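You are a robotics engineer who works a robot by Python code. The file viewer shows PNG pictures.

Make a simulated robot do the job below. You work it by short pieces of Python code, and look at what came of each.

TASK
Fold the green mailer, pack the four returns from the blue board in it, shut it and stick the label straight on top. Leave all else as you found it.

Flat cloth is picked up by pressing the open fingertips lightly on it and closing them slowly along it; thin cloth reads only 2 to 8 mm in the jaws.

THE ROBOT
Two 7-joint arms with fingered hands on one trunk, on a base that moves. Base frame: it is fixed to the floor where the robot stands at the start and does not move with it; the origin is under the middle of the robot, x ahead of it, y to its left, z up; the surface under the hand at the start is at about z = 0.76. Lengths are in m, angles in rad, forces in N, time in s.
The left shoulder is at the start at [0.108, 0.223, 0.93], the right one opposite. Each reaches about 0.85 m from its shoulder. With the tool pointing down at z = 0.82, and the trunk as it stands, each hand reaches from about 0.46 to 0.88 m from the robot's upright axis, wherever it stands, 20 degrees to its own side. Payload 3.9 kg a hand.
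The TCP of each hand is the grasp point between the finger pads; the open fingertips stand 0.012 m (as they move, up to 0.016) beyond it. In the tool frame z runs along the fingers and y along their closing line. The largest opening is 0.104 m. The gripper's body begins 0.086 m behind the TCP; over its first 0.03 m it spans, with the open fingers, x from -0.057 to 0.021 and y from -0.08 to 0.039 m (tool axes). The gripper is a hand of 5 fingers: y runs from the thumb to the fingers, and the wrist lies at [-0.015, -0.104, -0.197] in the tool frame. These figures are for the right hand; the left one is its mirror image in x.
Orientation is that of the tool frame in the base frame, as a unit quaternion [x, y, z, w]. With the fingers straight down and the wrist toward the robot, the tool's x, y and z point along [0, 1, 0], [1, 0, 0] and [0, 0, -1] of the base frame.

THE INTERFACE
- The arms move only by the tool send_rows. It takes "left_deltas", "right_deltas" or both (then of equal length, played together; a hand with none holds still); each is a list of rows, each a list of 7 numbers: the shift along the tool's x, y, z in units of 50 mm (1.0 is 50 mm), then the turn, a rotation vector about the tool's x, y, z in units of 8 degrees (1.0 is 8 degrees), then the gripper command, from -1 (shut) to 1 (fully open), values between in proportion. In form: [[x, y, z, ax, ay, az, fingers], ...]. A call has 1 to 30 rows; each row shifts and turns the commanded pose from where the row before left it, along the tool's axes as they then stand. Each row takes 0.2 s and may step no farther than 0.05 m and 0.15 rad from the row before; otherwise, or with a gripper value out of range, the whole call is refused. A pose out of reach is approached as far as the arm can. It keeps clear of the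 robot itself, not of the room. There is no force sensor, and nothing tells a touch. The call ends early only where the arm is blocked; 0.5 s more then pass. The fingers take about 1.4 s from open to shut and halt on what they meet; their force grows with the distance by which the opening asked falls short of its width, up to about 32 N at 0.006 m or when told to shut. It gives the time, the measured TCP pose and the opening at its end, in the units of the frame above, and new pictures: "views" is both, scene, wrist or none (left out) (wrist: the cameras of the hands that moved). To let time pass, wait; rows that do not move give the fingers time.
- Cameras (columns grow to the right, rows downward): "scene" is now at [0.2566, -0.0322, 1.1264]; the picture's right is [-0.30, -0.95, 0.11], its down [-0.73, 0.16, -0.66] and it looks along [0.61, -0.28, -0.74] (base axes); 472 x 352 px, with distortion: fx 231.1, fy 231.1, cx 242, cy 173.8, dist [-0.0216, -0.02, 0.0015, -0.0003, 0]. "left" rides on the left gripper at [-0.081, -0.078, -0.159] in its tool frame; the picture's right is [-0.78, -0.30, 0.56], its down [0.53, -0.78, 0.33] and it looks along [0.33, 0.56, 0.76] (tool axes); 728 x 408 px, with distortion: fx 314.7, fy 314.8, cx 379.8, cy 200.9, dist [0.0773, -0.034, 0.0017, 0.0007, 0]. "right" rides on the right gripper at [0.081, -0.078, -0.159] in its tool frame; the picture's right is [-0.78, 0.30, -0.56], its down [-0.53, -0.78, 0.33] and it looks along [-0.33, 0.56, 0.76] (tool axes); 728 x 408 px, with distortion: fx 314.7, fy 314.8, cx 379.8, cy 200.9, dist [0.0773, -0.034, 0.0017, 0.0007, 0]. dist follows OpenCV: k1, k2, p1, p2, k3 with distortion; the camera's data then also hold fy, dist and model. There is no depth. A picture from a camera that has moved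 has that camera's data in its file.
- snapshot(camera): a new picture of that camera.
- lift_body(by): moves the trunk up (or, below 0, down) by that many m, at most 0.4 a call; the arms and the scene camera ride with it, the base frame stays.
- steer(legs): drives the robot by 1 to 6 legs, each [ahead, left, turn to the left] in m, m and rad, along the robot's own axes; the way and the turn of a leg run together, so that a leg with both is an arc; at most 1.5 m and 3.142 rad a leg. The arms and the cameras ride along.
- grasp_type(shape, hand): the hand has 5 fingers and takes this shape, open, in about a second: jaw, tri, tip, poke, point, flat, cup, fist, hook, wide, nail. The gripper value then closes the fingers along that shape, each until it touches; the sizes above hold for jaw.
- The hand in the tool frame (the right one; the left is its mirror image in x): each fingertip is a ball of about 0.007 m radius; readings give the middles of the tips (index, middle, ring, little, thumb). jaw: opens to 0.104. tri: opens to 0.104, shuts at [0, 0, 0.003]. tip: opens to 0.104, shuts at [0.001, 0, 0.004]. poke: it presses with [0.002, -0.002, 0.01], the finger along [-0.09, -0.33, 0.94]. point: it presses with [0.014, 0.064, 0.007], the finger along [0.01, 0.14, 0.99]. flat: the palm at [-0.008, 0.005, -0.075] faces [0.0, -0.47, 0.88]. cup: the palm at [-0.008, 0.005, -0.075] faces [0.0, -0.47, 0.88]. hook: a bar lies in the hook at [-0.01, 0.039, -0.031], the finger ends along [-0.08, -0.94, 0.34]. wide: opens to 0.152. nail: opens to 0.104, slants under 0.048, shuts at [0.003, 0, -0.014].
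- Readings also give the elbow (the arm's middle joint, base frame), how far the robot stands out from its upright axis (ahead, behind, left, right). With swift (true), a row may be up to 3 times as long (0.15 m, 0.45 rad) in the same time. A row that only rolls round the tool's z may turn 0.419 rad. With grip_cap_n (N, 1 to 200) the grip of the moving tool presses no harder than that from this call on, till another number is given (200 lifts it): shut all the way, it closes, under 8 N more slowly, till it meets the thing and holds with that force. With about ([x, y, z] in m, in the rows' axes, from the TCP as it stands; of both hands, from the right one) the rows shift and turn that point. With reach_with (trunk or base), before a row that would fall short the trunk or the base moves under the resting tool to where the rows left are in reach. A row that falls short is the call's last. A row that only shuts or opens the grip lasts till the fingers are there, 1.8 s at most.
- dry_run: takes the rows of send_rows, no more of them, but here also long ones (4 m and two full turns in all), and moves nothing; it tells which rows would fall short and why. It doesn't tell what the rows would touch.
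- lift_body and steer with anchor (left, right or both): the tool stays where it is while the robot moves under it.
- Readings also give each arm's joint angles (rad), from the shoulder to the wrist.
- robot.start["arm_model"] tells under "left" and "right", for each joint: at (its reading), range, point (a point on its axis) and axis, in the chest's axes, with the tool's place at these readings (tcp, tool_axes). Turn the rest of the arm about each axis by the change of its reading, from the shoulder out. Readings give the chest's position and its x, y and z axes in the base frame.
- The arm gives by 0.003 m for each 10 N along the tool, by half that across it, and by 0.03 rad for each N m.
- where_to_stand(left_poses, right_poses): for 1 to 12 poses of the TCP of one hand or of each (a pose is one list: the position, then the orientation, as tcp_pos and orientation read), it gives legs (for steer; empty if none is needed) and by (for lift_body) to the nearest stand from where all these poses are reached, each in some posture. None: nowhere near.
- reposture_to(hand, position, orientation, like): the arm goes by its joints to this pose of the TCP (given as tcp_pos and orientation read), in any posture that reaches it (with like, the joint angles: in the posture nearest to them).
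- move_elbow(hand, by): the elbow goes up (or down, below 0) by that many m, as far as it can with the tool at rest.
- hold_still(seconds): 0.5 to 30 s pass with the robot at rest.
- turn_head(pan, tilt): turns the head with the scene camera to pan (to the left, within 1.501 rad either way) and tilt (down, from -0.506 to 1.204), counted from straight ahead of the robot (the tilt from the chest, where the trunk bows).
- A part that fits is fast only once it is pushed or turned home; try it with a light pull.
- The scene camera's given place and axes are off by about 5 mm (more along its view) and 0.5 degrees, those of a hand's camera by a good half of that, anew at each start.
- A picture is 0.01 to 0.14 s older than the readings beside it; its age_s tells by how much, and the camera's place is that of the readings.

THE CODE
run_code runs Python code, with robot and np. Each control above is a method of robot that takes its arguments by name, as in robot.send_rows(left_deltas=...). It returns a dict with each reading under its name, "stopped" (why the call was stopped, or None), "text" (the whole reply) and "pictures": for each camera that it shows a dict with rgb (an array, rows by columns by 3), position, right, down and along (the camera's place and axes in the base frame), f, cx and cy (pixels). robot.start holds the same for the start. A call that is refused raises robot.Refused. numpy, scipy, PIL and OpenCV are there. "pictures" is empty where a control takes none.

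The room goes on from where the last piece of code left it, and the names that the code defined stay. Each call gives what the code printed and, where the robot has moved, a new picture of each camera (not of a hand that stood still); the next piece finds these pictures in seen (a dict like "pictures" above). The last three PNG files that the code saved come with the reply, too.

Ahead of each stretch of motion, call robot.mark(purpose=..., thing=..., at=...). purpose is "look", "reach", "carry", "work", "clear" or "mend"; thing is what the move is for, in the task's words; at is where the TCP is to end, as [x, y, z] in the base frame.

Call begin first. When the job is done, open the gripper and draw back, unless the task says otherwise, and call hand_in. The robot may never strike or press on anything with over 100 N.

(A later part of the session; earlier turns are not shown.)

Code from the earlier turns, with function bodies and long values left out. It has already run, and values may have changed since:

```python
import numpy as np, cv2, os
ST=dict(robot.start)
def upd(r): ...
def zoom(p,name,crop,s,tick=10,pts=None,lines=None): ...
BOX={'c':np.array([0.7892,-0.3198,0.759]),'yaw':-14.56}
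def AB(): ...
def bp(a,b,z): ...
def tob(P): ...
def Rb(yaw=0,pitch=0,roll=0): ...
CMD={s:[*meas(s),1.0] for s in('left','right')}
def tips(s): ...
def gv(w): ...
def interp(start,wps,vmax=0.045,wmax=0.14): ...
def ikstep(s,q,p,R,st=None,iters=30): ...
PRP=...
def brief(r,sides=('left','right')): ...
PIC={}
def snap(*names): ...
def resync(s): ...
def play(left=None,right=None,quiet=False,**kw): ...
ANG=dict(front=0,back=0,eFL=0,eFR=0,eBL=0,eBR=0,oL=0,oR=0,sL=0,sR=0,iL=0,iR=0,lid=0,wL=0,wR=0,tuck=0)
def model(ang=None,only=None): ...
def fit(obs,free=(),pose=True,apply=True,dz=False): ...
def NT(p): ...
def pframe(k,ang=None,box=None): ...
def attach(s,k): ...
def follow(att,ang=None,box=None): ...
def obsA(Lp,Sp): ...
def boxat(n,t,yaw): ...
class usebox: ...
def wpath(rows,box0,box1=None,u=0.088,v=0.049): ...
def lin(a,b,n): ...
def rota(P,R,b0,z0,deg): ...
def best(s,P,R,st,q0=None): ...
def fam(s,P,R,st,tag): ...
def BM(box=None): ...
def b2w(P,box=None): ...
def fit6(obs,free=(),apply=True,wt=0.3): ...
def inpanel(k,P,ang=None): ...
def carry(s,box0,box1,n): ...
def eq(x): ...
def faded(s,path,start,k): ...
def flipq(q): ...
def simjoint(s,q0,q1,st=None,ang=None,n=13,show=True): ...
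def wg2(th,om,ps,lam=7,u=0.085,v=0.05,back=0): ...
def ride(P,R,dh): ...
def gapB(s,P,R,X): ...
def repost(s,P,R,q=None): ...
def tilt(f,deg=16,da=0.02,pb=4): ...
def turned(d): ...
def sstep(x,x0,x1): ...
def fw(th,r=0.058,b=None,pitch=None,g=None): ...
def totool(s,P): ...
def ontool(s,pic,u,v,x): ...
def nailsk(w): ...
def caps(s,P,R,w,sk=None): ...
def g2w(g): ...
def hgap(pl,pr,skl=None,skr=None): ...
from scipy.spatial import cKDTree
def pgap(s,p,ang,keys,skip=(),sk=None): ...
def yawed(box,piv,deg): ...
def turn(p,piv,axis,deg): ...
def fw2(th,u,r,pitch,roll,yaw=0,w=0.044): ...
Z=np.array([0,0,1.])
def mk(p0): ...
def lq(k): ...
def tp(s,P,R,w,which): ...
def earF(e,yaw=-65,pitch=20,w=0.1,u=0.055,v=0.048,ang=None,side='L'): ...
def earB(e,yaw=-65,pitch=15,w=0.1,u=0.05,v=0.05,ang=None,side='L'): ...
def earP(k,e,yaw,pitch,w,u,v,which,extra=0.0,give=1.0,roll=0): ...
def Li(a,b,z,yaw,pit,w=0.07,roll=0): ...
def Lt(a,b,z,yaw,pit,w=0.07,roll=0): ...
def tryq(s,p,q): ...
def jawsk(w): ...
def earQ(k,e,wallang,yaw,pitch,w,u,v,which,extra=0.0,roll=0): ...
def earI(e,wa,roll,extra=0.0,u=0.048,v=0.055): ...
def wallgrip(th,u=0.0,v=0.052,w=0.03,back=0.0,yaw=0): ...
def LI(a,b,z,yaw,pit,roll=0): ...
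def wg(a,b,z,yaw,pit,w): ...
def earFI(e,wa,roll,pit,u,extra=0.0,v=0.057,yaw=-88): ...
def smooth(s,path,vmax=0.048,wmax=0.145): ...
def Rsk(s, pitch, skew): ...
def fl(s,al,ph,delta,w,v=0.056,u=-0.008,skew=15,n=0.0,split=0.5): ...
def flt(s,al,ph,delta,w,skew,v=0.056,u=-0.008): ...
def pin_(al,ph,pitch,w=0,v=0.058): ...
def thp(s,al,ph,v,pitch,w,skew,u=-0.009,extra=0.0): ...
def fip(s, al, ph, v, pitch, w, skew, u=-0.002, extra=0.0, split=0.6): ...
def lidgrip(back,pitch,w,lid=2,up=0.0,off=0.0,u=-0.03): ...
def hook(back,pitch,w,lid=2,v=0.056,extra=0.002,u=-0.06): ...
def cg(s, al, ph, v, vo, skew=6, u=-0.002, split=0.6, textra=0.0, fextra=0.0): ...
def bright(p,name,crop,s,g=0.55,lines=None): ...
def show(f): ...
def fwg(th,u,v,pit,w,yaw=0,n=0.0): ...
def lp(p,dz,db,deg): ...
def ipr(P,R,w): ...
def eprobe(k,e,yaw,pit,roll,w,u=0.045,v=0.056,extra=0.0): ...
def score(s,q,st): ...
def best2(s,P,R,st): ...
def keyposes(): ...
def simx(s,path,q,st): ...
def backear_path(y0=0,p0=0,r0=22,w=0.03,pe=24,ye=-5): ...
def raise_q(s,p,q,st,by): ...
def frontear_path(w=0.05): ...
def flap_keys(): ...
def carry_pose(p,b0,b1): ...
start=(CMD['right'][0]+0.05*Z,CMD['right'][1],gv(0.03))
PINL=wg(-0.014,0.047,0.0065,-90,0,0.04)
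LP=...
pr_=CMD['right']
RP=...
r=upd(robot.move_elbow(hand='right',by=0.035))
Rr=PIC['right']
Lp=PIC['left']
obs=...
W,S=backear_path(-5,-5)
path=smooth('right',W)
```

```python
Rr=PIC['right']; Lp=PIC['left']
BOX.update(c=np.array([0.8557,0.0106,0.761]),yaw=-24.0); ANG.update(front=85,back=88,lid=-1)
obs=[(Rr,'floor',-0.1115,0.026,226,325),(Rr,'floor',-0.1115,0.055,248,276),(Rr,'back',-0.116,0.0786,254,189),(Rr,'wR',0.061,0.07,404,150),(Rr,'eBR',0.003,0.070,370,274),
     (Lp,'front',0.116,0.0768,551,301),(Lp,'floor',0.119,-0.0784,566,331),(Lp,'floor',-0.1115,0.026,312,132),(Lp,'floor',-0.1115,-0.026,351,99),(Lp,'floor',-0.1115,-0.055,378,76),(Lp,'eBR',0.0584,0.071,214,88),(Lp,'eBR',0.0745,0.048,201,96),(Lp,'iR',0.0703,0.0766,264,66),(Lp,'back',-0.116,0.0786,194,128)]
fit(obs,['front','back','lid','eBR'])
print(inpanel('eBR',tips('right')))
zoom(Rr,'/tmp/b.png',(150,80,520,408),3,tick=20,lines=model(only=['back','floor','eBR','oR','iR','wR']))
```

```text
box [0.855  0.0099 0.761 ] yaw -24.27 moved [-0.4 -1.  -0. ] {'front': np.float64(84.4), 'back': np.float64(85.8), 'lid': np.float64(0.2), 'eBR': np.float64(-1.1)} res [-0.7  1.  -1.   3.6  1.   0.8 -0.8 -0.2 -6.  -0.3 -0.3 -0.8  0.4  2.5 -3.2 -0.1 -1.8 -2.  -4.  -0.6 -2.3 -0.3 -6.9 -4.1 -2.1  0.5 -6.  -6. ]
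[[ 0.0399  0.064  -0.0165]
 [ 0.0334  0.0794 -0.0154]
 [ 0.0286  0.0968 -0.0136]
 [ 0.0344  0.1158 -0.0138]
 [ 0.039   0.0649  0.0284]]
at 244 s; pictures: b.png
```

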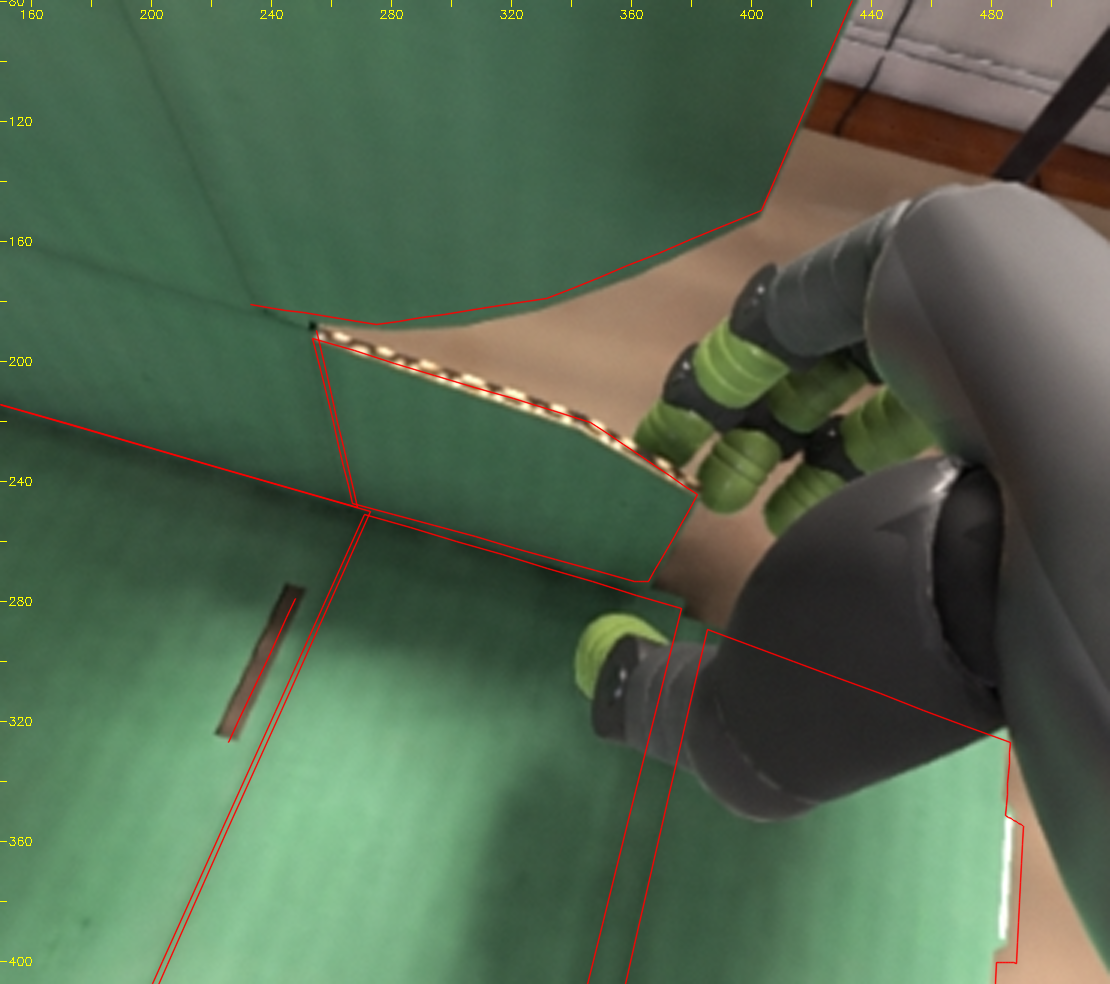

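```python
def bsweep(es,y0=-5,p0=-5,r0=22,w=0.03,pe=24,ye=-5,extra=-0.001):
    S=[]; old=ANG['back']
    for e in es:
        ANG['back']=np.interp(e,[0,18,90,130],[old,89,88,85])
        S.append(eprobe('eBR',e,y0+(ye-y0)*e/172,p0+(pe-p0)*np.clip((e-60)/100,0,1),r0*(1-np.clip((e-30)/110,0,1)),w,u=0.044,v=0.059-0.003*min(1,e/70),extra=extra))
    ANG['back']=old; return S
S=bsweep((0,15,30,45,60,75,90,105))
path=smooth('right',[s[0] for s in S]); print(simx('right',path,ST['right_joint angles'],None)[1])
robot.mark(purpose='work',thing='back right ear of the mailer',at=[float(v) for v in bsweep((172,))[0][0][0]])
play(right=path,views='both'); snap('left')
a=dict(ANG,eBR=105,back=87)
zoom(PIC['left'],'/tmp/a.png',(100,0,460,200),4,tick=20,lines=model(a,only=['back','floor','eBR','oR','iR']))
zoom(PIC['right'],'/tmp/b.png',(0,0,728,408),2,tick=20,lines=model(a,only=['back','floor','eBR','oR','iR','wR']))
```

```text
card 0.118 prn 0.163 tab 0.143 err 0.000 |q6| 0.67 jump 0.10 marg 0.58 q [ 1.4   0.25 -1.98  1.55  0.51 -1.2   2.03]
t 245.7 stopped None
right tcp(box) [ 0.0001 -0.1134  0.0461] off mm(a,b,z) [-2.1 -0.8 -2. ] rot [ 0.006 -0.002 -0.009] w 0.0311
    q [1.396, 0.26, -1.979, 1.555, 0.499, -1.208, 2.039] clear [0.17  0.161 0.432 0.144]
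at 246 s; pictures: scene, right, left, a.png, b.png
```

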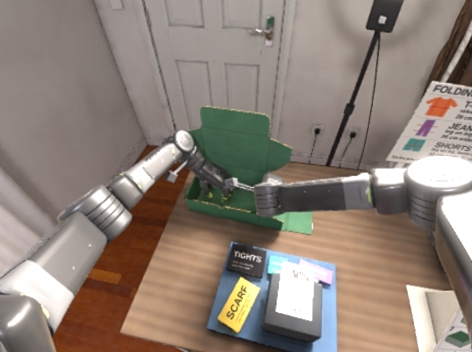

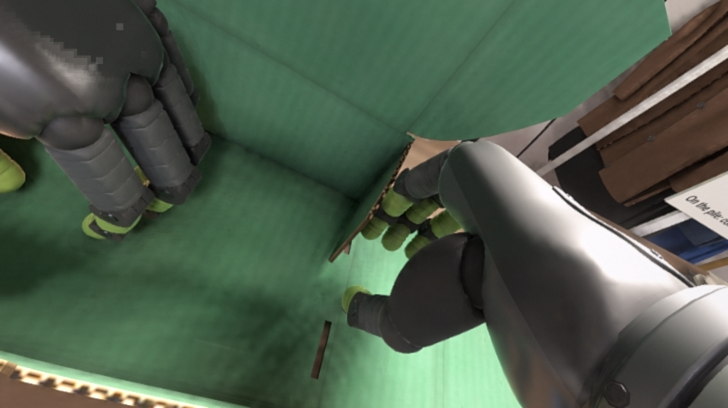

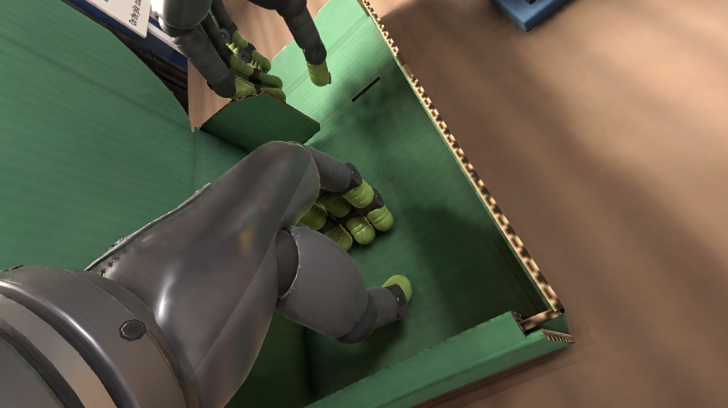

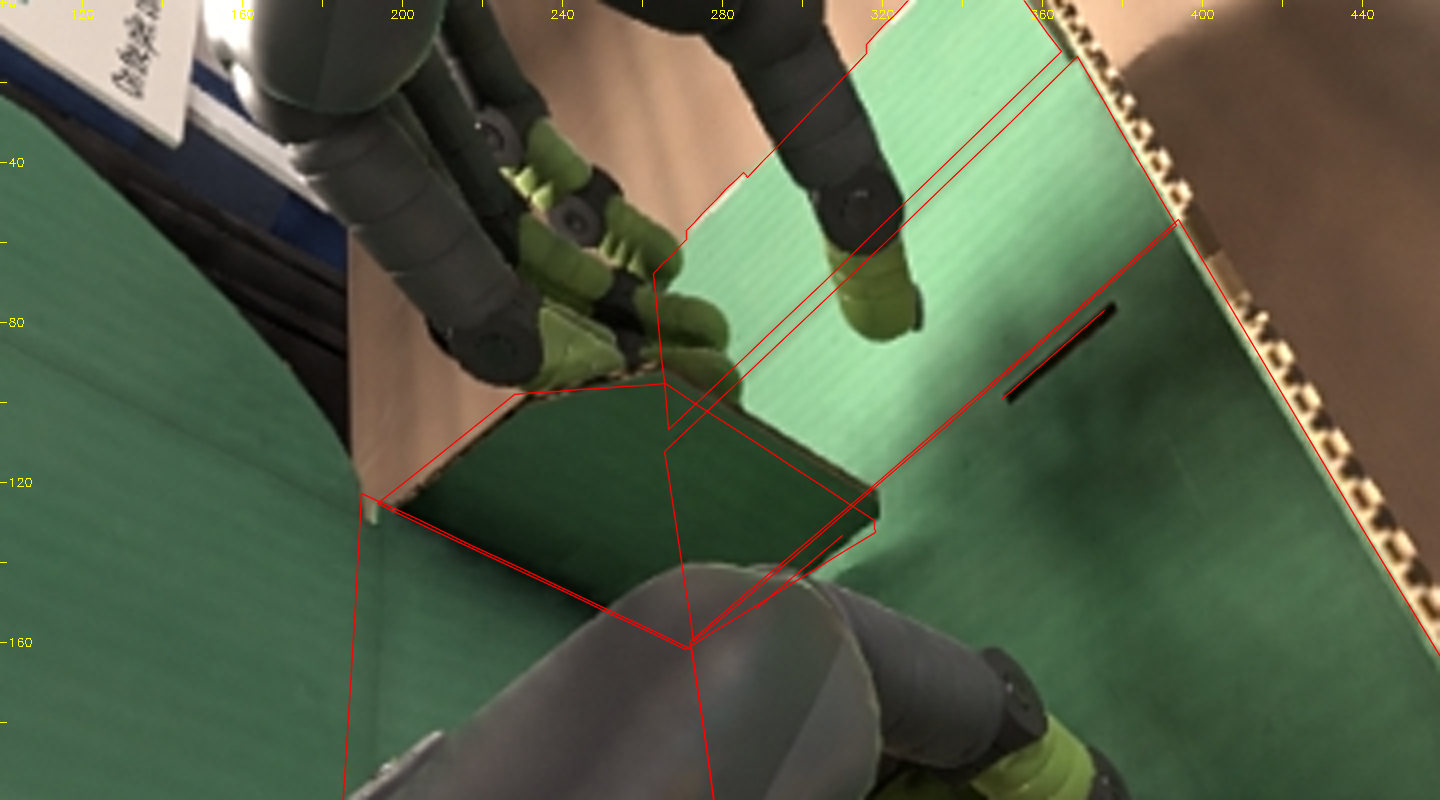

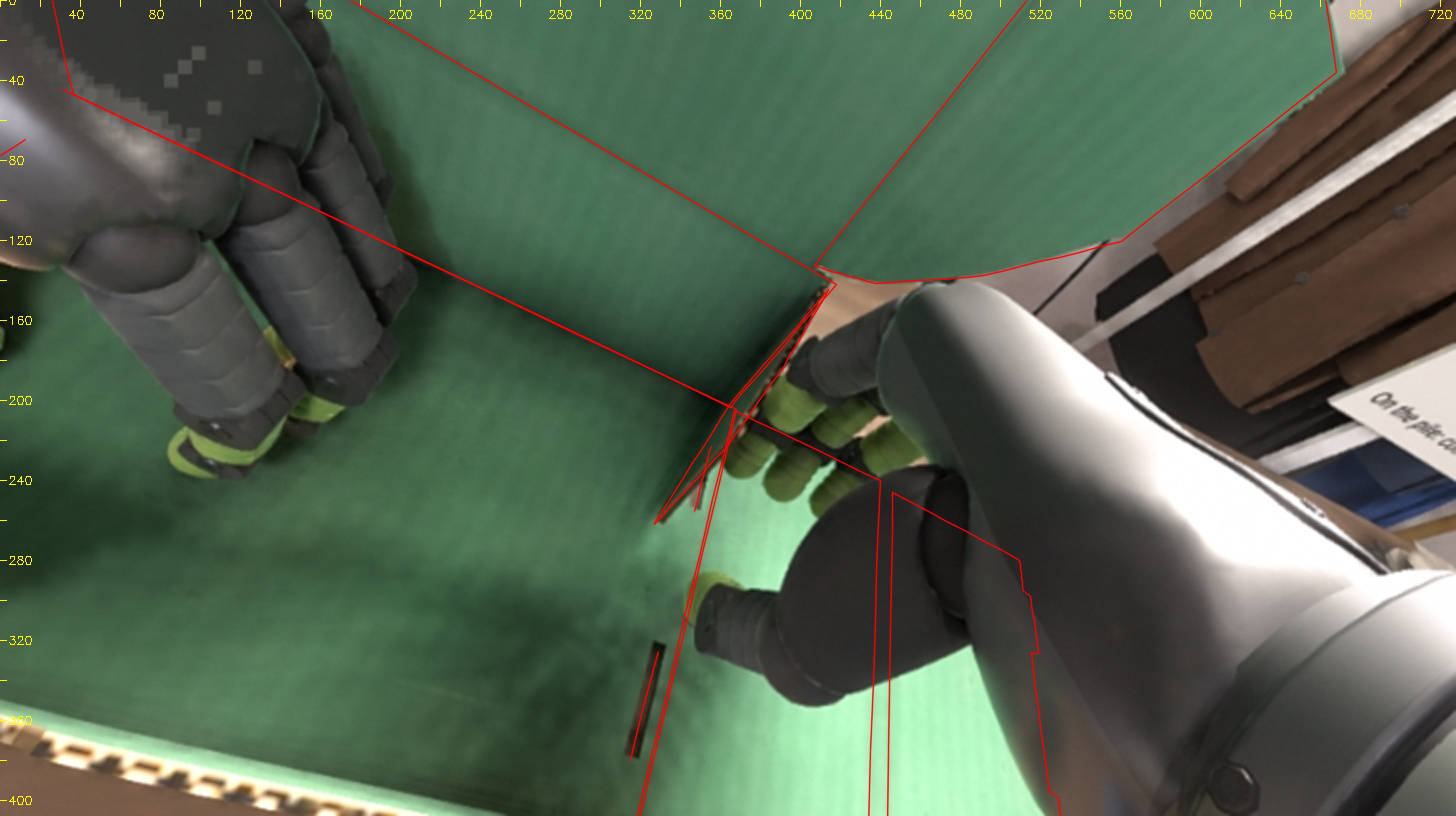

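```python
S=bsweep((120,135,148,160,169,176),extra=-0.0015)
path=smooth('right',[s[0] for s in S]); print(simx('right',path,ST['right_joint angles'],None)[1])
print([hgap(CMD['left'],p,jawsk,jawsk) for p in path[-2:]], pgap('right',path[-1],S[-1][1],['lid','back','front','eFR','floor'],sk=jawsk))
play(right=path,views='both'); snap('left')
a=dict(ANG,eBR=174,back=85)
zoom(PIC['left'],'/tmp/a.png',(100,0,460,260),4,tick=20,lines=model(a,only=['back','floor','eBR']))
```

```text
card 0.190 prn 0.154 tab 0.123 err 0.000 |q6| 1.27 jump 0.09 marg 0.37 q [ 1.33 -0.03 -2.06  1.18  0.35 -1.3   2.05]
[(0.045, 'p', 'c'), (0.039, 'p', 'c')] {'lid': (0.006, 'i'), 'back': (0.003, 'itip'), 'front': (0.039, 'w'), 'eFR': (0.053, 'w'), 'floor': (0.018, 'ttip')}
t 247.7 stopped None
right tcp(box) [ 0.0471 -0.0631  0.0374] off mm(a,b,z) [-2.   0.7 -3.2] rot [ 0.004 -0.005  0.   ] w 0.0312
    q [1.306, -0.024, -2.039, 1.178, 0.318, -1.307, 2.04] clear [0.229 0.157 0.479 0.123]
at 248 s; pictures: scene, right, a.png
```

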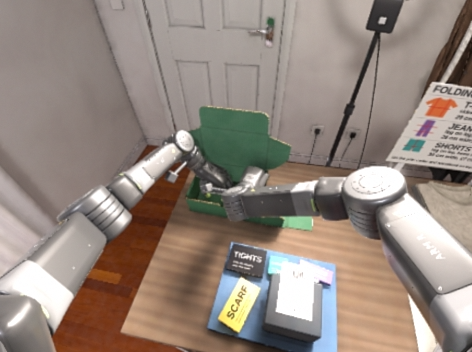

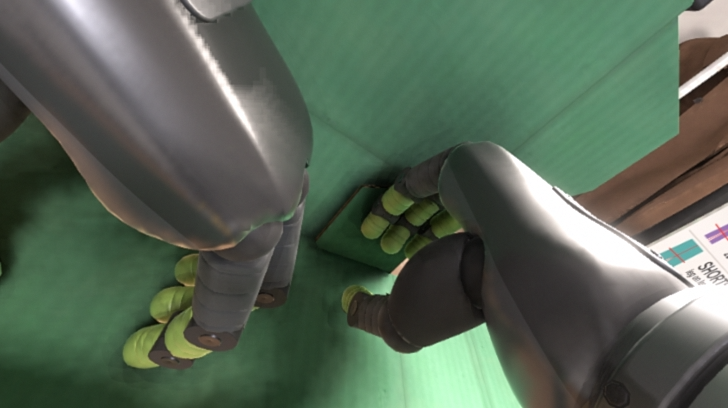

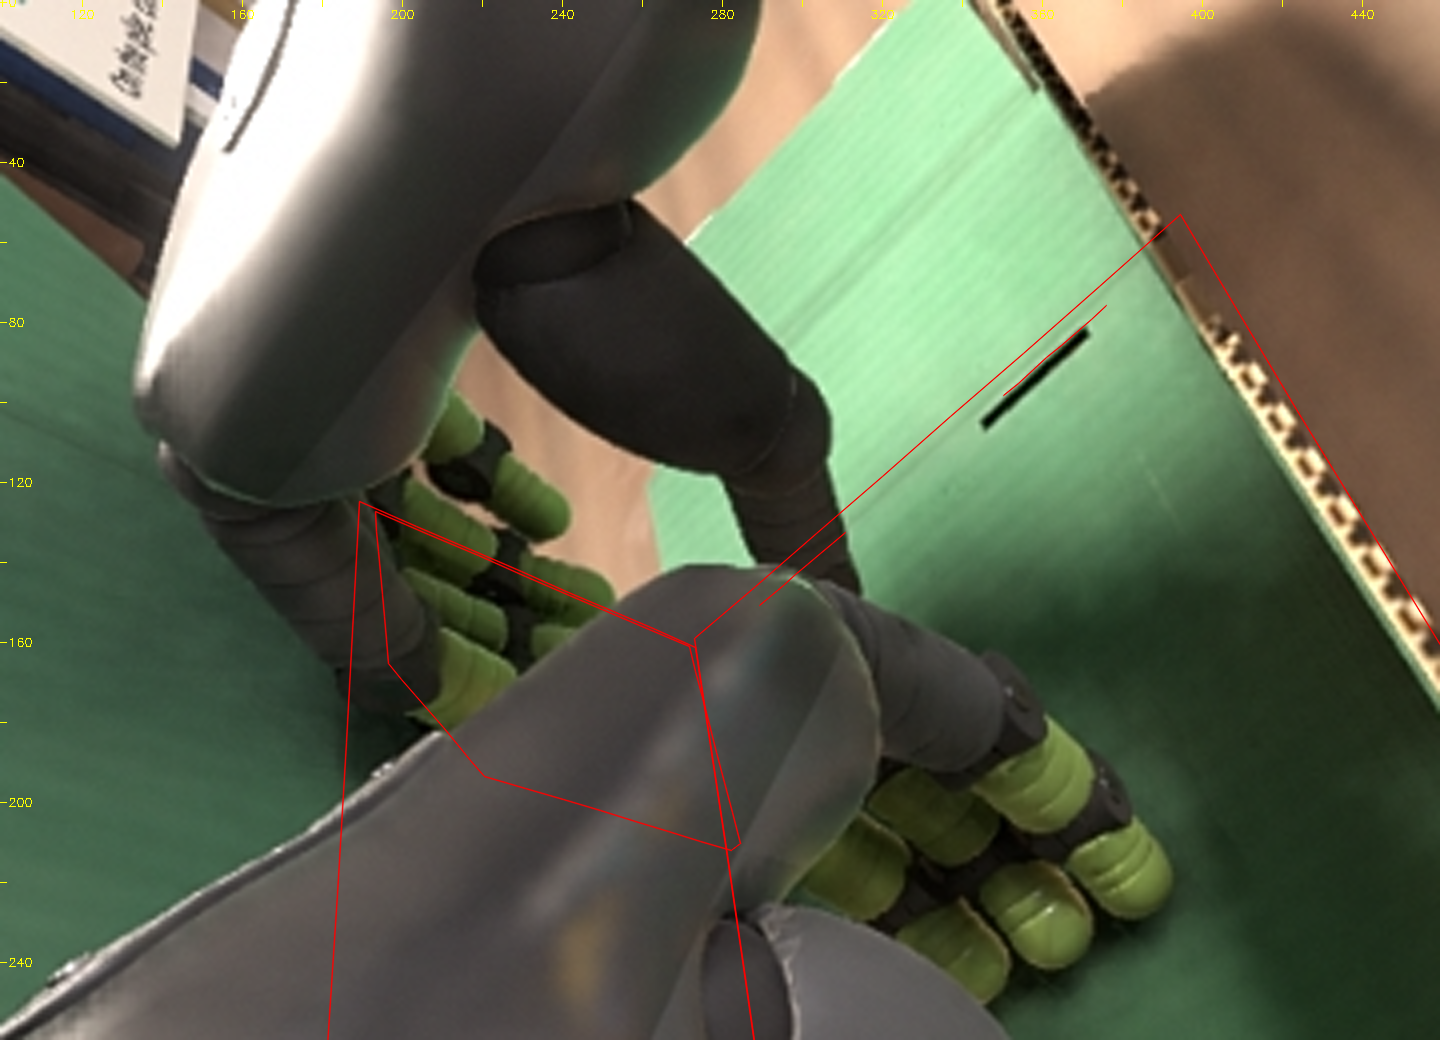

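```python
Rr=PIC['right']; Lp=PIC['left']
zoom(Rr,'/tmp/b.png',(280,130,460,300),7,tick=10)
zoom(Lp,'/tmp/a.png',(330,0,620,380),3,tick=20)
```

```text
at 248 s; pictures: b.png, a.png
```

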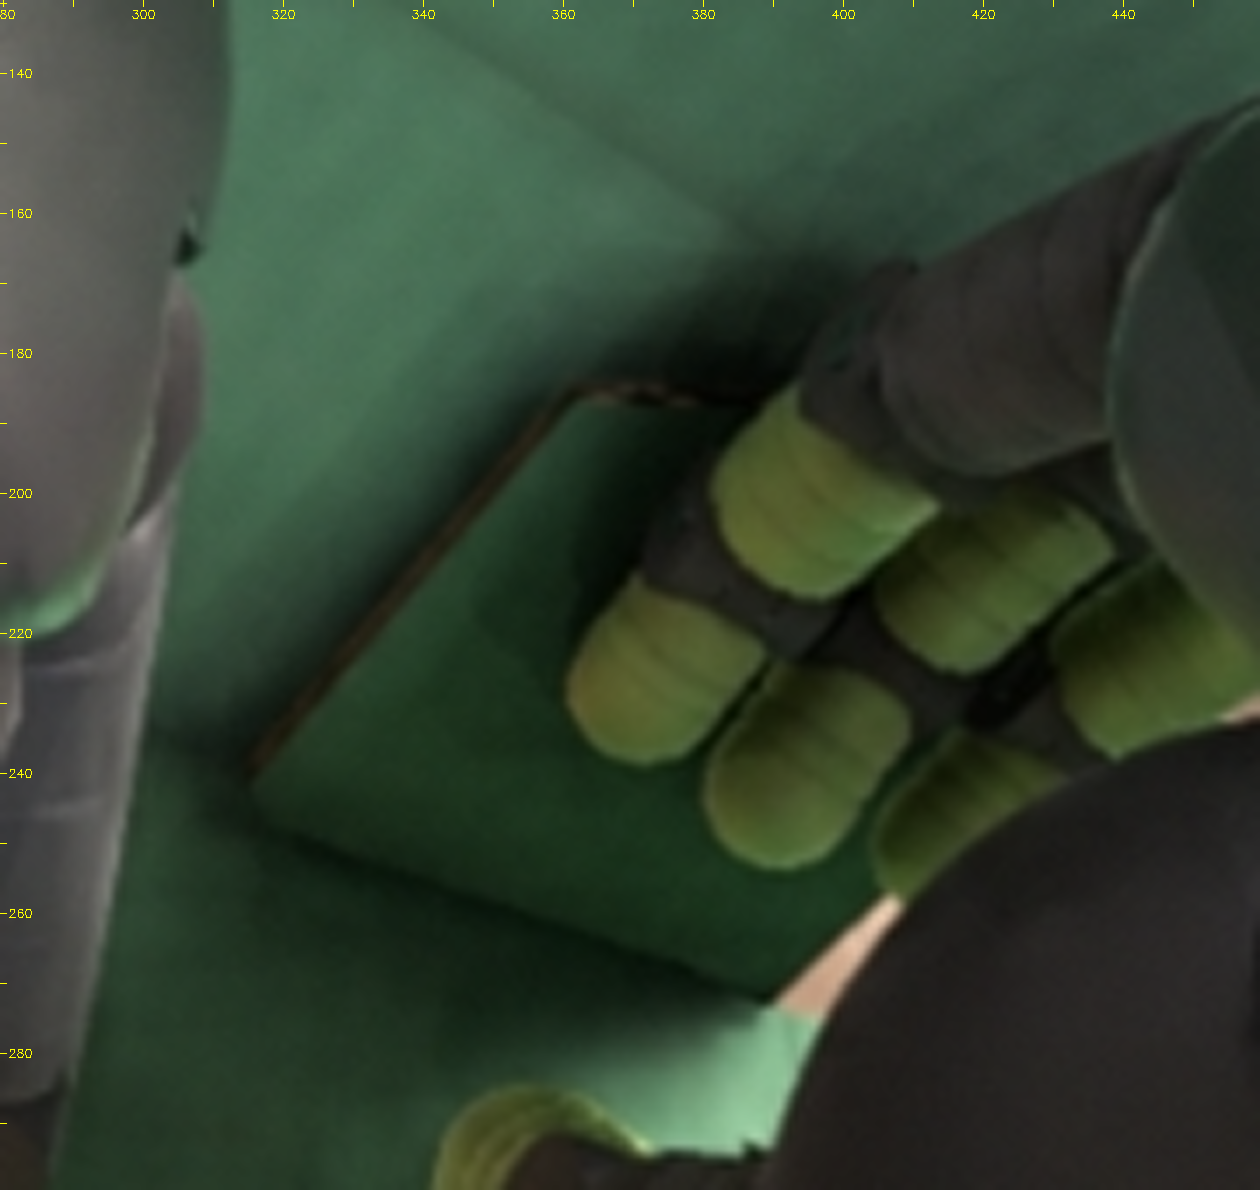

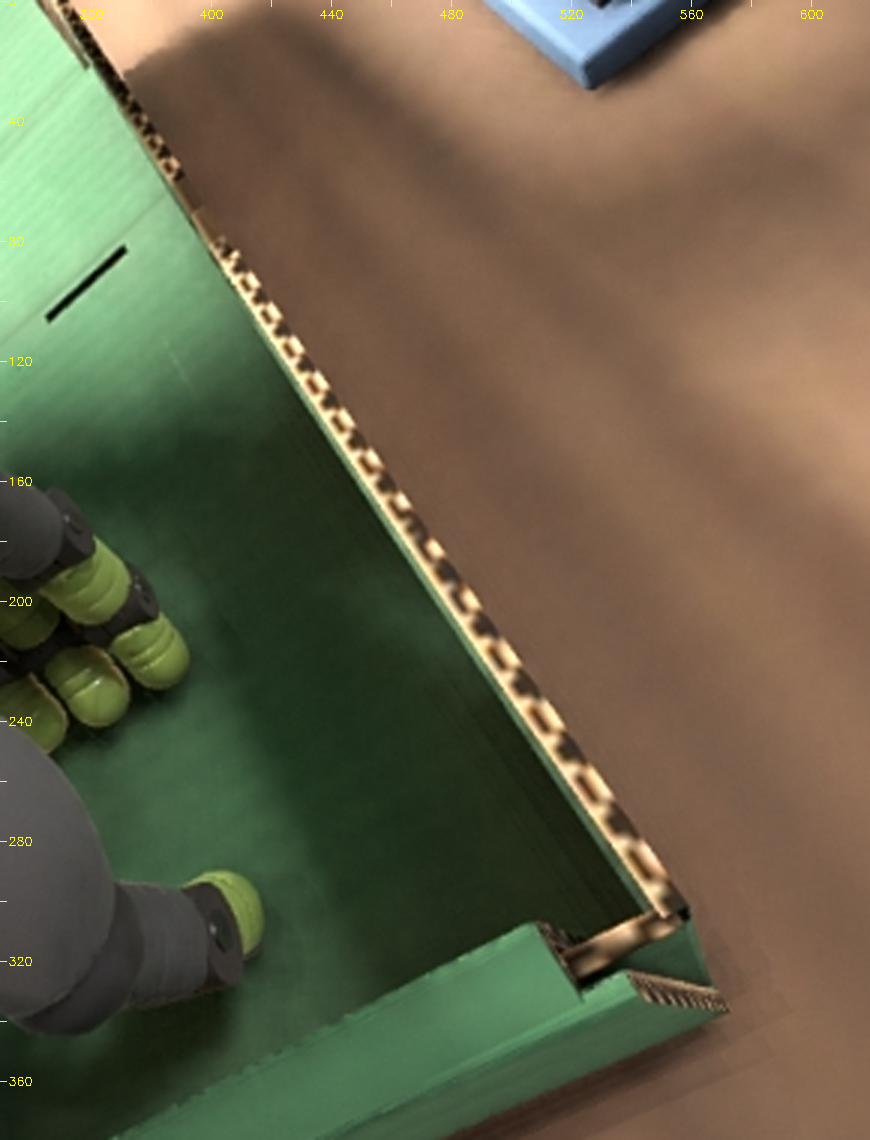

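```python
ANG.update(eBR=170)
obs=[(Rr,'eBR',0.004,0.071,316,241),(Rr,'eBR',0.0584,0.071,361,186),(Rr,'floor',-0.1165,0.0764,389,273),(Rr,'back',(0.1,0.0786),(-0.1,0.0786),360,146,'l'),(Rr,'wR',0.061,0.07,679,133),
     (Lp,'front',0.116,0.0768,556,304),(Lp,'floor',0.119,-0.0784,572,336),(Lp,'floor',-0.1115,-0.026,345,106),(Lp,'floor',-0.1115,-0.055,371,83),(Lp,'front',0.0117,0.0768,404,82)]
fit(obs,['front','back','lid','eBR'])
print(inpanel('eBR',tips('right')),inpanel('back',tips('right')))
```

```text
box [0.859  0.0097 0.761 ] yaw -22.46 moved [3.7 1.5 0. ] {'front': np.float64(84.2), 'back': np.float64(89.8), 'lid': np.float64(1.3), 'eBR': np.float64(178.6)} res [ -0.5  -2.6   1.2   2.6   2.    5.9  -3.5 -83.3  71.8  -0.9   0.3  -2.9  -0.3   0.2  -2.   -1.6  -0.9   1.2  -1.3]
[[ 0.0409  0.0525 -0.0143]
 [ 0.0408  0.0365 -0.018 ]
 [ 0.0435  0.0188 -0.0196]
 [ 0.0557  0.0042 -0.0251]
 [ 0.023   0.0529 -0.0567]] [[-0.0628  0.0409  0.0156]
 [-0.079   0.0408  0.0189]
 [-0.0967  0.0435  0.0201]
 [-0.1114  0.0557  0.0252]
 [-0.0635  0.023   0.0579]]
at 248 s; pictures: none, as the robot has not moved
```

```python
ANG.update(eBR=170,back=86,lid=0)
obs=[o for o in obs if o[1]!='wR']+[(Rr,'wR',0.061,0.07,679,133)][:0]
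fit(obs,['front','back','eBR'])
print(inpanel('eBR',tips('right'))[:2],inpanel('back',tips('right'))[:2])
zoom(Rr,'/tmp/b.png',(0,0,728,408),2,tick=20,lines=model(only=['back','floor','eBR','wR']))
```

```text
box [0.8596 0.0104 0.761 ] yaw -21.90 moved [0.3 1.  0. ] {'front': np.float64(84.6), 'back': np.float64(85.5), 'eBR': np.float64(175.1)} res [-2.5 -0.3 -0.5  0.4  0.2  3.6  0.8  0.2  0.4 -0.7 -0.6 -0.7 -0.6 -2.7  0.5 -0.1 -0. ]
[[ 0.0395  0.0521 -0.0151]
 [ 0.0392  0.0363 -0.0199]] [[-0.0644  0.0395  0.0195]
 [-0.0805  0.0392  0.023 ]]
at 248 s; pictures: b.png
```

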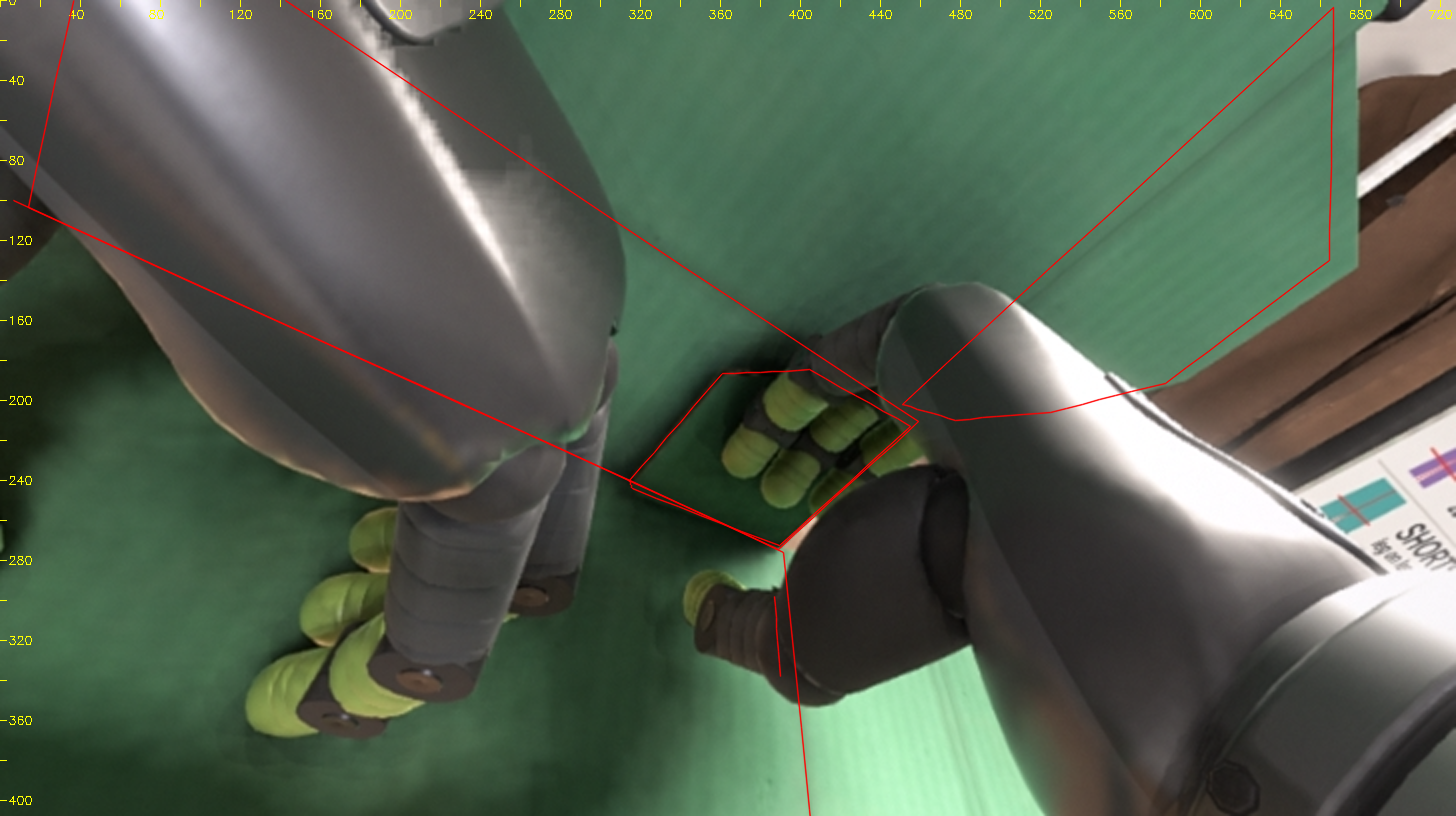

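```python
def ogap(s,p,sk=jawsk,O=None):
    a,ra,na=caps(s,p[0],p[1],g2w(p[2]),sk); d,_=cKDTree(PRP if O is None else O).query(a); d=d-ra; i=d.argmin(); return round(float(d[i]),3),str(na[i])
print(PRP.shape,PRP.min(0),PRP.max(0))
ANG.update(eBR=90)
def fsweep(es,p0=14,w=0.045,yaw=-5,extra=-0.001,u=0.048):
    S=[]; old=ANG['front']
    for e in es:
        ANG['front']=np.interp(e,[0,18,90,130],[old,89,88,85])
        S.append(eprobe('eFR',e,yaw,p0*(1-np.clip((e-30)/110,0,1)),0,w,u=u,v=0.055,extra=extra))
    ANG['front']=old; return S
for p0_,w_ in ((8,0.07),(14,0.07),(14,0.045),(20,0.06)):
    S=fsweep((0,30,60,90,120,150,172),p0_,w_)
    print(p0_,w_)
    for p,a in S: print('   ',a['eFR'],pgap('right',p,a,['eFR','front','eBR'],skip=('itip','mtip','rtip'),sk=jawsk),ogap('right',p),hgap(CMD['left'],p,jawsk,jawsk),round(tob(p[0]+p[1]@np.array([0,-w_/2-0.008,0.002]))[2],3))
```

```text
(120, 3) [ 0.4182 -0.1722  0.843 ] [ 0.5908 -0.0073  0.843 ]
8 0.07
    0 {'eFR': (-0.004, 'i'), 'front': (0.045, 'i'), 'eBR': (0.107, 'i')} (0.023, 't') (0.174, 'i', 'itip') 0.038
    30 {'eFR': (-0.002, 'i'), 'front': (0.046, 'i'), 'eBR': (0.078, 'i')} (0.055, 't') (0.162, 'i', 'itip') 0.04
    60 {'eFR': (-0.002, 'i'), 'front': (0.043, 'ttip'), 'eBR': (0.049, 'i')} (0.082, 't') (0.141, 'i', 'itip') 0.044
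    90 {'eFR': (-0.0, 'i'), 'front': (0.022, 'ttip'), 'eBR': (0.027, 'i')} (0.103, 't') (0.115, 'i', 'itip') 0.047
    120 {'eFR': (0.002, 'i'), 'front': (0.024, 'ttip'), 'eBR': (0.032, 'm')} (0.115, 't') (0.087, 'i', 'itip') 0.053
    150 {'eFR': (0.004, 'i'), 'front': (0.023, 'l'), 'eBR': (0.052, 'r')} (0.119, 't') (0.067, 'i', 'itip') 0.054
    172 {'eFR': (0.003, 'l'), 'front': (0.004, 'l'), 'eBR': (0.072, 'r')} (0.116, 't') (0.066, 'i', 'itip') 0.052
14 0.07
    0 {'eFR': (-0.002, 'i'), 'front': (0.045, 'i'), 'eBR': (0.108, 'i')} (0.018, 't') (0.174, 'i', 'itip') 0.029
    30 {'eFR': (-0.001, 'i'), 'front': (0.044, 'i'), 'eBR': (0.079, 'i')} (0.05, 't') (0.162, 'i', 'itip') 0.031
    60 {'eFR': (-0.001, 'i'), 'front': (0.043, 'ttip'), 'eBR': (0.05, 'i')} (0.078, 't') (0.141, 'i', 'itip') 0.037
    90 {'eFR': (-0.0, 'i'), 'front': (0.021, 'ttip'), 'eBR': (0.028, 'i')} (0.101, 't') (0.115, 'i', 'itip') 0.043
    120 {'eFR': (0.002, 'i'), 'front': (0.024, 'ttip'), 'eBR': (0.033, 'm')} (0.114, 't') (0.087, 'i', 'itip') 0.051
    150 {'eFR': (0.004, 'i'), 'front': (0.023, 'l'), 'eBR': (0.052, 'r')} (0.119, 't') (0.067, 'i', 'itip') 0.054
    172 {'eFR': (0.003, 'l'), 'front': (0.004, 'l'), 'eBR': (0.072, 'r')} (0.116, 't') (0.066, 'i', 'itip') 0.052
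14 0.045
    0 {'eFR': (-0.004, 'i'), 'front': (0.045, 'i'), 'eBR': (0.106, 'i')} (0.036, 't') (0.174, 'i', 'itip') 0.035
    30 {'eFR': (-0.003, 'i'), 'front': (0.046, 'i'), 'eBR': (0.077, 'i')} (0.066, 'w') (0.162, 'i', 'itip') 0.037
    60 {'eFR': (-0.002, 'i'), 'front': (0.029, 'ttip'), 'eBR': (0.048, 'i')} (0.089, 'w') (0.141, 'i', 'itip') 0.042
    90 {'eFR': (-0.0, 'i'), 'front': (0.0, 'ttip'), 'eBR': (0.025, 'i')} (0.111, 'w') (0.115, 'i', 'itip') 0.046
    120 {'eFR': (0.003, 'i'), 'front': (-0.0, 'ttip'), 'eBR': (0.03, 'm')} (0.128, 'w') (0.087, 'i', 'itip') 0.052
    150 {'eFR': (0.007, 'i'), 'front': (0.016, 'ttip'), 'eBR': (0.049, 'r')} (0.131, 't') (0.067, 'i', 'itip') 0.054
    172 {'eFR': (0.004, 'l'), 'front': (0.005, 'l'), 'eBR': (0.068, 'r')} (0.125, 't') (0.066, 'i', 'itip') 0.052
20 0.06
    0 {'eFR': (-0.001, 'i'), 'front': (0.045, 'i'), 'eBR': (0.109, 'i')} (0.022, 't') (0.174, 'i', 'itip') 0.024
    30 {'eFR': (-0.0, 'i'), 'front': (0.043, 'i'), 'eBR': (0.08, 'i')} (0.044, 'w') (0.162, 'i', 'itip') 0.026
    60 {'eFR': (-0.001, 'i'), 'front': (0.035, 'ttip'), 'eBR': (0.05, 'i')} (0.07, 'w') (0.141, 'i', 'itip') 0.033
    90 {'eFR': (-0.0, 'i'), 'front': (0.012, 'ttip'), 'eBR': (0.027, 'i')} (0.098, 'w') (0.115, 'i', 'itip') 0.041
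    120 {'eFR': (0.002, 'i'), 'front': (0.015, 'ttip'), 'eBR': (0.032, 'm')} (0.119, 't') (0.087, 'i', 'itip') 0.05
    150 {'eFR': (0.005, 'i'), 'front': (0.024, 'l'), 'eBR': (0.051, 'r')} (0.124, 't') (0.067, 'i', 'itip') 0.054
    172 {'eFR': (0.004, 'l'), 'front': (0.005, 'l'), 'eBR': (0.07, 'r')} (0.119, 't') (0.066, 'i', 'itip') 0.052
at 248 s; pictures: none, as the robot has not moved
```

```python
def fsweep(es,p0=12,yaw=-5,u=0.05):
    S=[]; old=ANG['front']
    for e in es:
        ANG['front']=np.interp(e,[0,18,90,130],[old,89,88,85])
        w=np.interp(e,[0,30,60,80,120,150,165,175],[0.035,0.045,0.06,0.066,0.066,0.045,0.028,0.014])
        ex=np.interp(e,[0,15,60,90,175],[0.008,0.003,0.0,-0.001,-0.0015])
        S.append(eprobe('eFR',e,yaw,p0*(1-np.clip((e-30)/110,0,1)),0,w,u=u,v=0.055,extra=ex))
    ANG['front']=old; return S
ANG['eBR']=90
Sb=bsweep((160,140,120,100,80),extra=0.002)
F0=fsweep((0,))[0][0]; A,B=AB(); pl=Sb[-1][0]
W=[s[0] for s in Sb]+[(pl[0]-0.02*B-0.015*A+0.025*Z,Rb(-5,8,6),gv(0.035)),(bp(-0.06,-0.175,0.112),Rb(-5,10,0),gv(0.035)),(F0[0]-0.004*A+0.06*Z,F0[1],F0[2]),(F0[0]-0.004*A+0.025*Z,F0[1],F0[2]),F0]
path=smooth('right',W); print(simx('right',path,ST['right_joint angles'],None)[1])
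G=[(pgap('right',p,ANG,['eFR','front','wR'],sk=jawsk),ogap('right',p)) for p in path[4:]]
for g in G: print(g)
```

```text
card 0.144 prn 0.073 tab 0.125 err 0.000 |q6| 0.99 jump 0.13 marg 0.34 q [ 1.37  0.35 -2.1   2.    0.34 -1.59  2.19]
({'eFR': (0.041, 't'), 'front': (0.049, 't'), 'wR': (0.037, 'i')}, (0.143, 'w'))
({'eFR': (0.036, 't'), 'front': (0.047, 't'), 'wR': (0.046, 'i')}, (0.14, 'w'))
({'eFR': (0.029, 't'), 'front': (0.048, 't'), 'wR': (0.055, 'i')}, (0.137, 'w'))
({'eFR': (0.018, 'ttip'), 'front': (0.046, 'ttip'), 'wR': (0.082, 'i')}, (0.138, 't'))
({'eFR': (0.022, 'ttip'), 'front': (0.054, 'ttip'), 'wR': (0.108, 'i')}, (0.123, 't'))
({'eFR': (0.031, 'itip'), 'front': (0.057, 'itip'), 'wR': (0.143, 'i')}, (0.09, 't'))
({'eFR': (0.031, 'itip'), 'front': (0.057, 'itip'), 'wR': (0.178, 'i')}, (0.058, 't'))
({'eFR': (0.011, 'itip'), 'front': (0.048, 'itip'), 'wR': (0.177, 'i')}, (0.043, 't'))
({'eFR': (0.002, 'i'), 'front': (0.046, 'i'), 'wR': (0.173, 'i')}, (0.037, 't'))
at 248 s; pictures: none, as the robot has not moved
```

```python
W[5]=(W[5][0]+0.008*Z,W[5][1],W[5][2]); W[6]=(W[6][0]+0.005*Z,W[6][1],W[6][2])
path=smooth('right',W)
robot.mark(purpose='reach',thing='front right ear of the mailer',at=[float(v) for v in F0[0]])
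play(right=path,views='both'); snap('left')
zoom(PIC['left'],'/tmp/a.png',(100,0,460,200),4,tick=20,lines=model(only=['back','floor','eBR','front']))
zoom(PIC['right'],'/tmp/b.png',(0,0,728,408),2,tick=20,lines=model(only=['back','floor','eBR','front','eFR']))
```

```text
t 251.5 stopped None
right tcp(box) [-0.124  -0.1749  0.0467] off mm(a,b,z) [ 1.  -1.1 -1.3] rot [ 0.006  0.003 -0.006] w 0.0346
    q [1.374, 0.342, -2.098, 2.002, 0.349, -1.602, 2.196] clear [0.144 0.073 0.43  0.144]
at 252 s; pictures: scene, right, a.png, b.png
```

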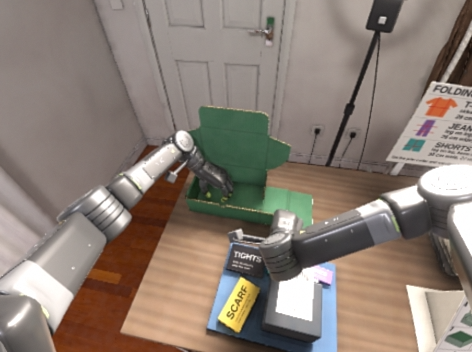

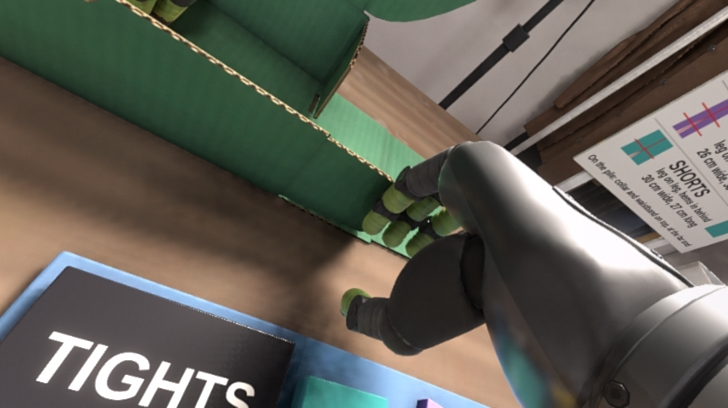

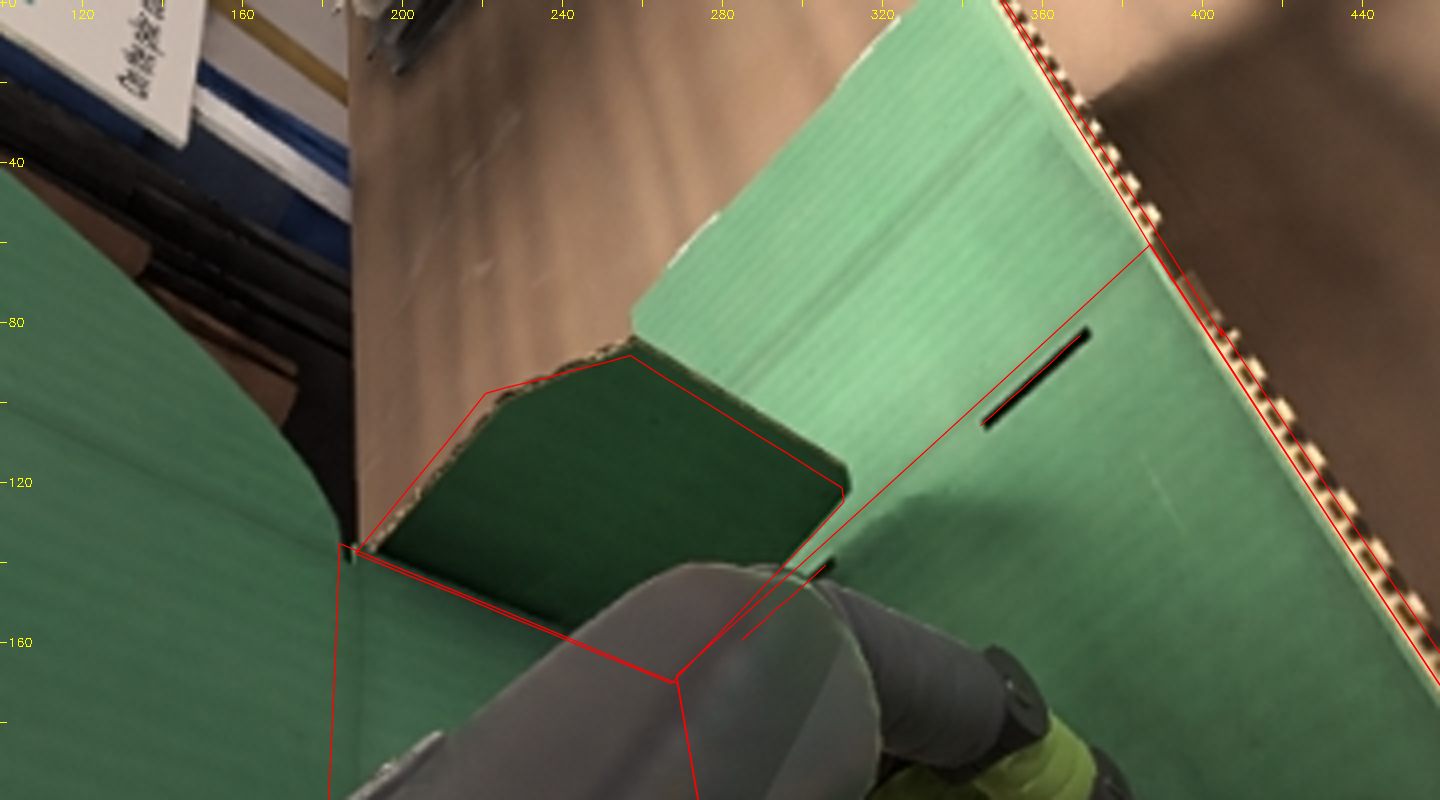

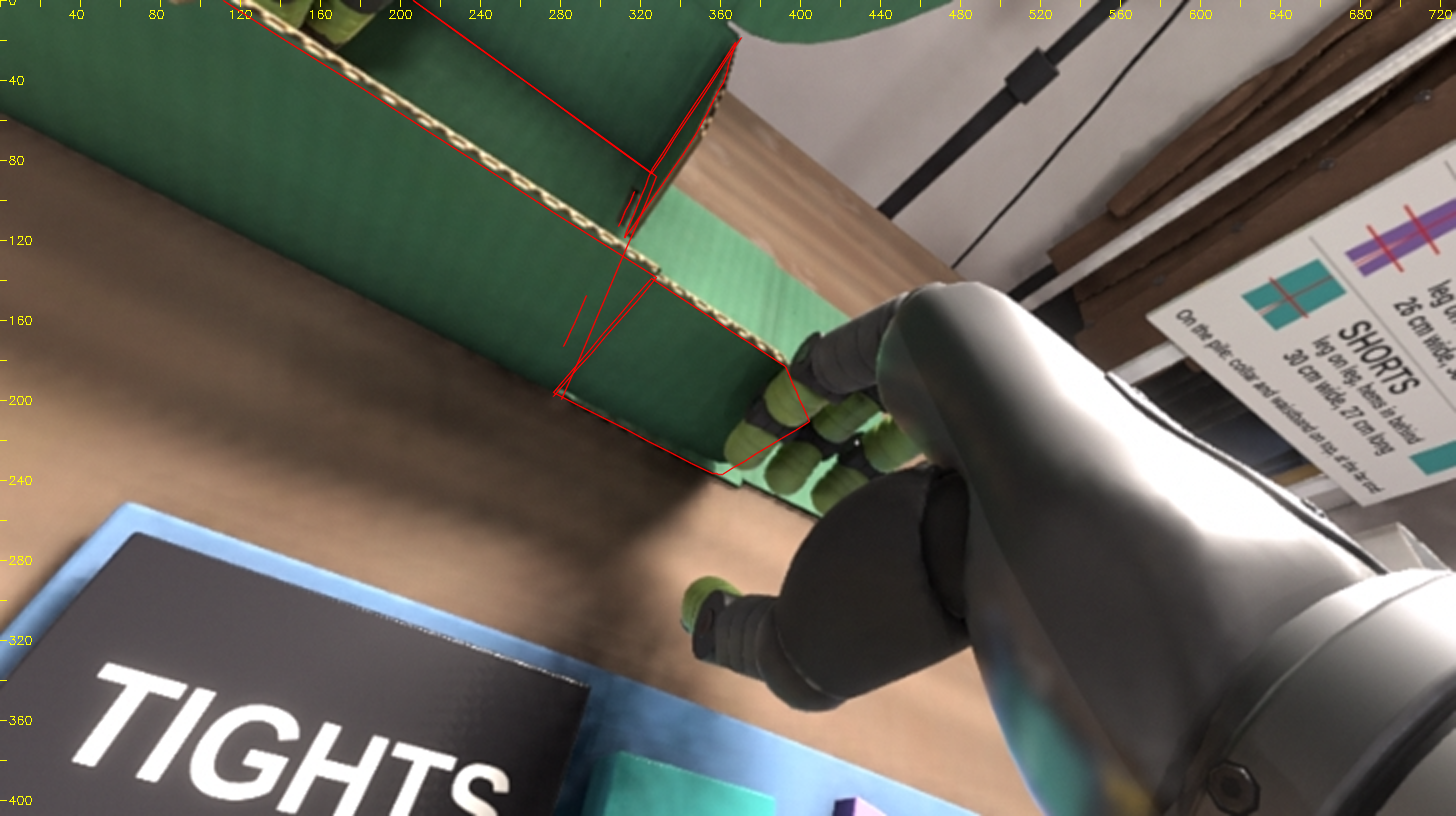

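```python
R7=PIC['right']
S=fsweep((0,15,30,45,60,75,90,105))
path=smooth('right',[s[0] for s in S[1:]]); print(simx('right',path,ST['right_joint angles'],None)[1])
robot.mark(purpose='work',thing='front right ear of the mailer',at=[float(v) for v in fsweep((175,))[0][0][0]])
play(right=path,views='both'); snap('left')
a=dict(ANG,eFR=105,front=88)
zoom(PIC['left'],'/tmp/a.png',(200,0,620,360),3,tick=20,lines=model(a,only=['front','floor','eFR']))
zoom(PIC['right'],'/tmp/b.png',(0,0,728,408),2,tick=20,lines=model(a,only=['back','floor','eBR','front','eFR']))
```

```text
card 0.145 prn 0.087 tab 0.146 err 0.000 |q6| 1.38 jump 0.06 marg 0.47 q [ 1.42  0.22 -1.97  1.69  0.62 -1.38  1.97]
t 254.2 stopped None
right tcp(box) [-0.0685 -0.1097  0.052 ] off mm(a,b,z) [-2.   1.2 -3.3] rot [ 0.006 -0.005 -0.007] w 0.0676
    q [1.415, 0.215, -1.969, 1.684, 0.613, -1.386, 1.988] clear [0.185 0.141 0.435 0.156]
at 254 s; pictures: scene, right, a.png, b.png
```

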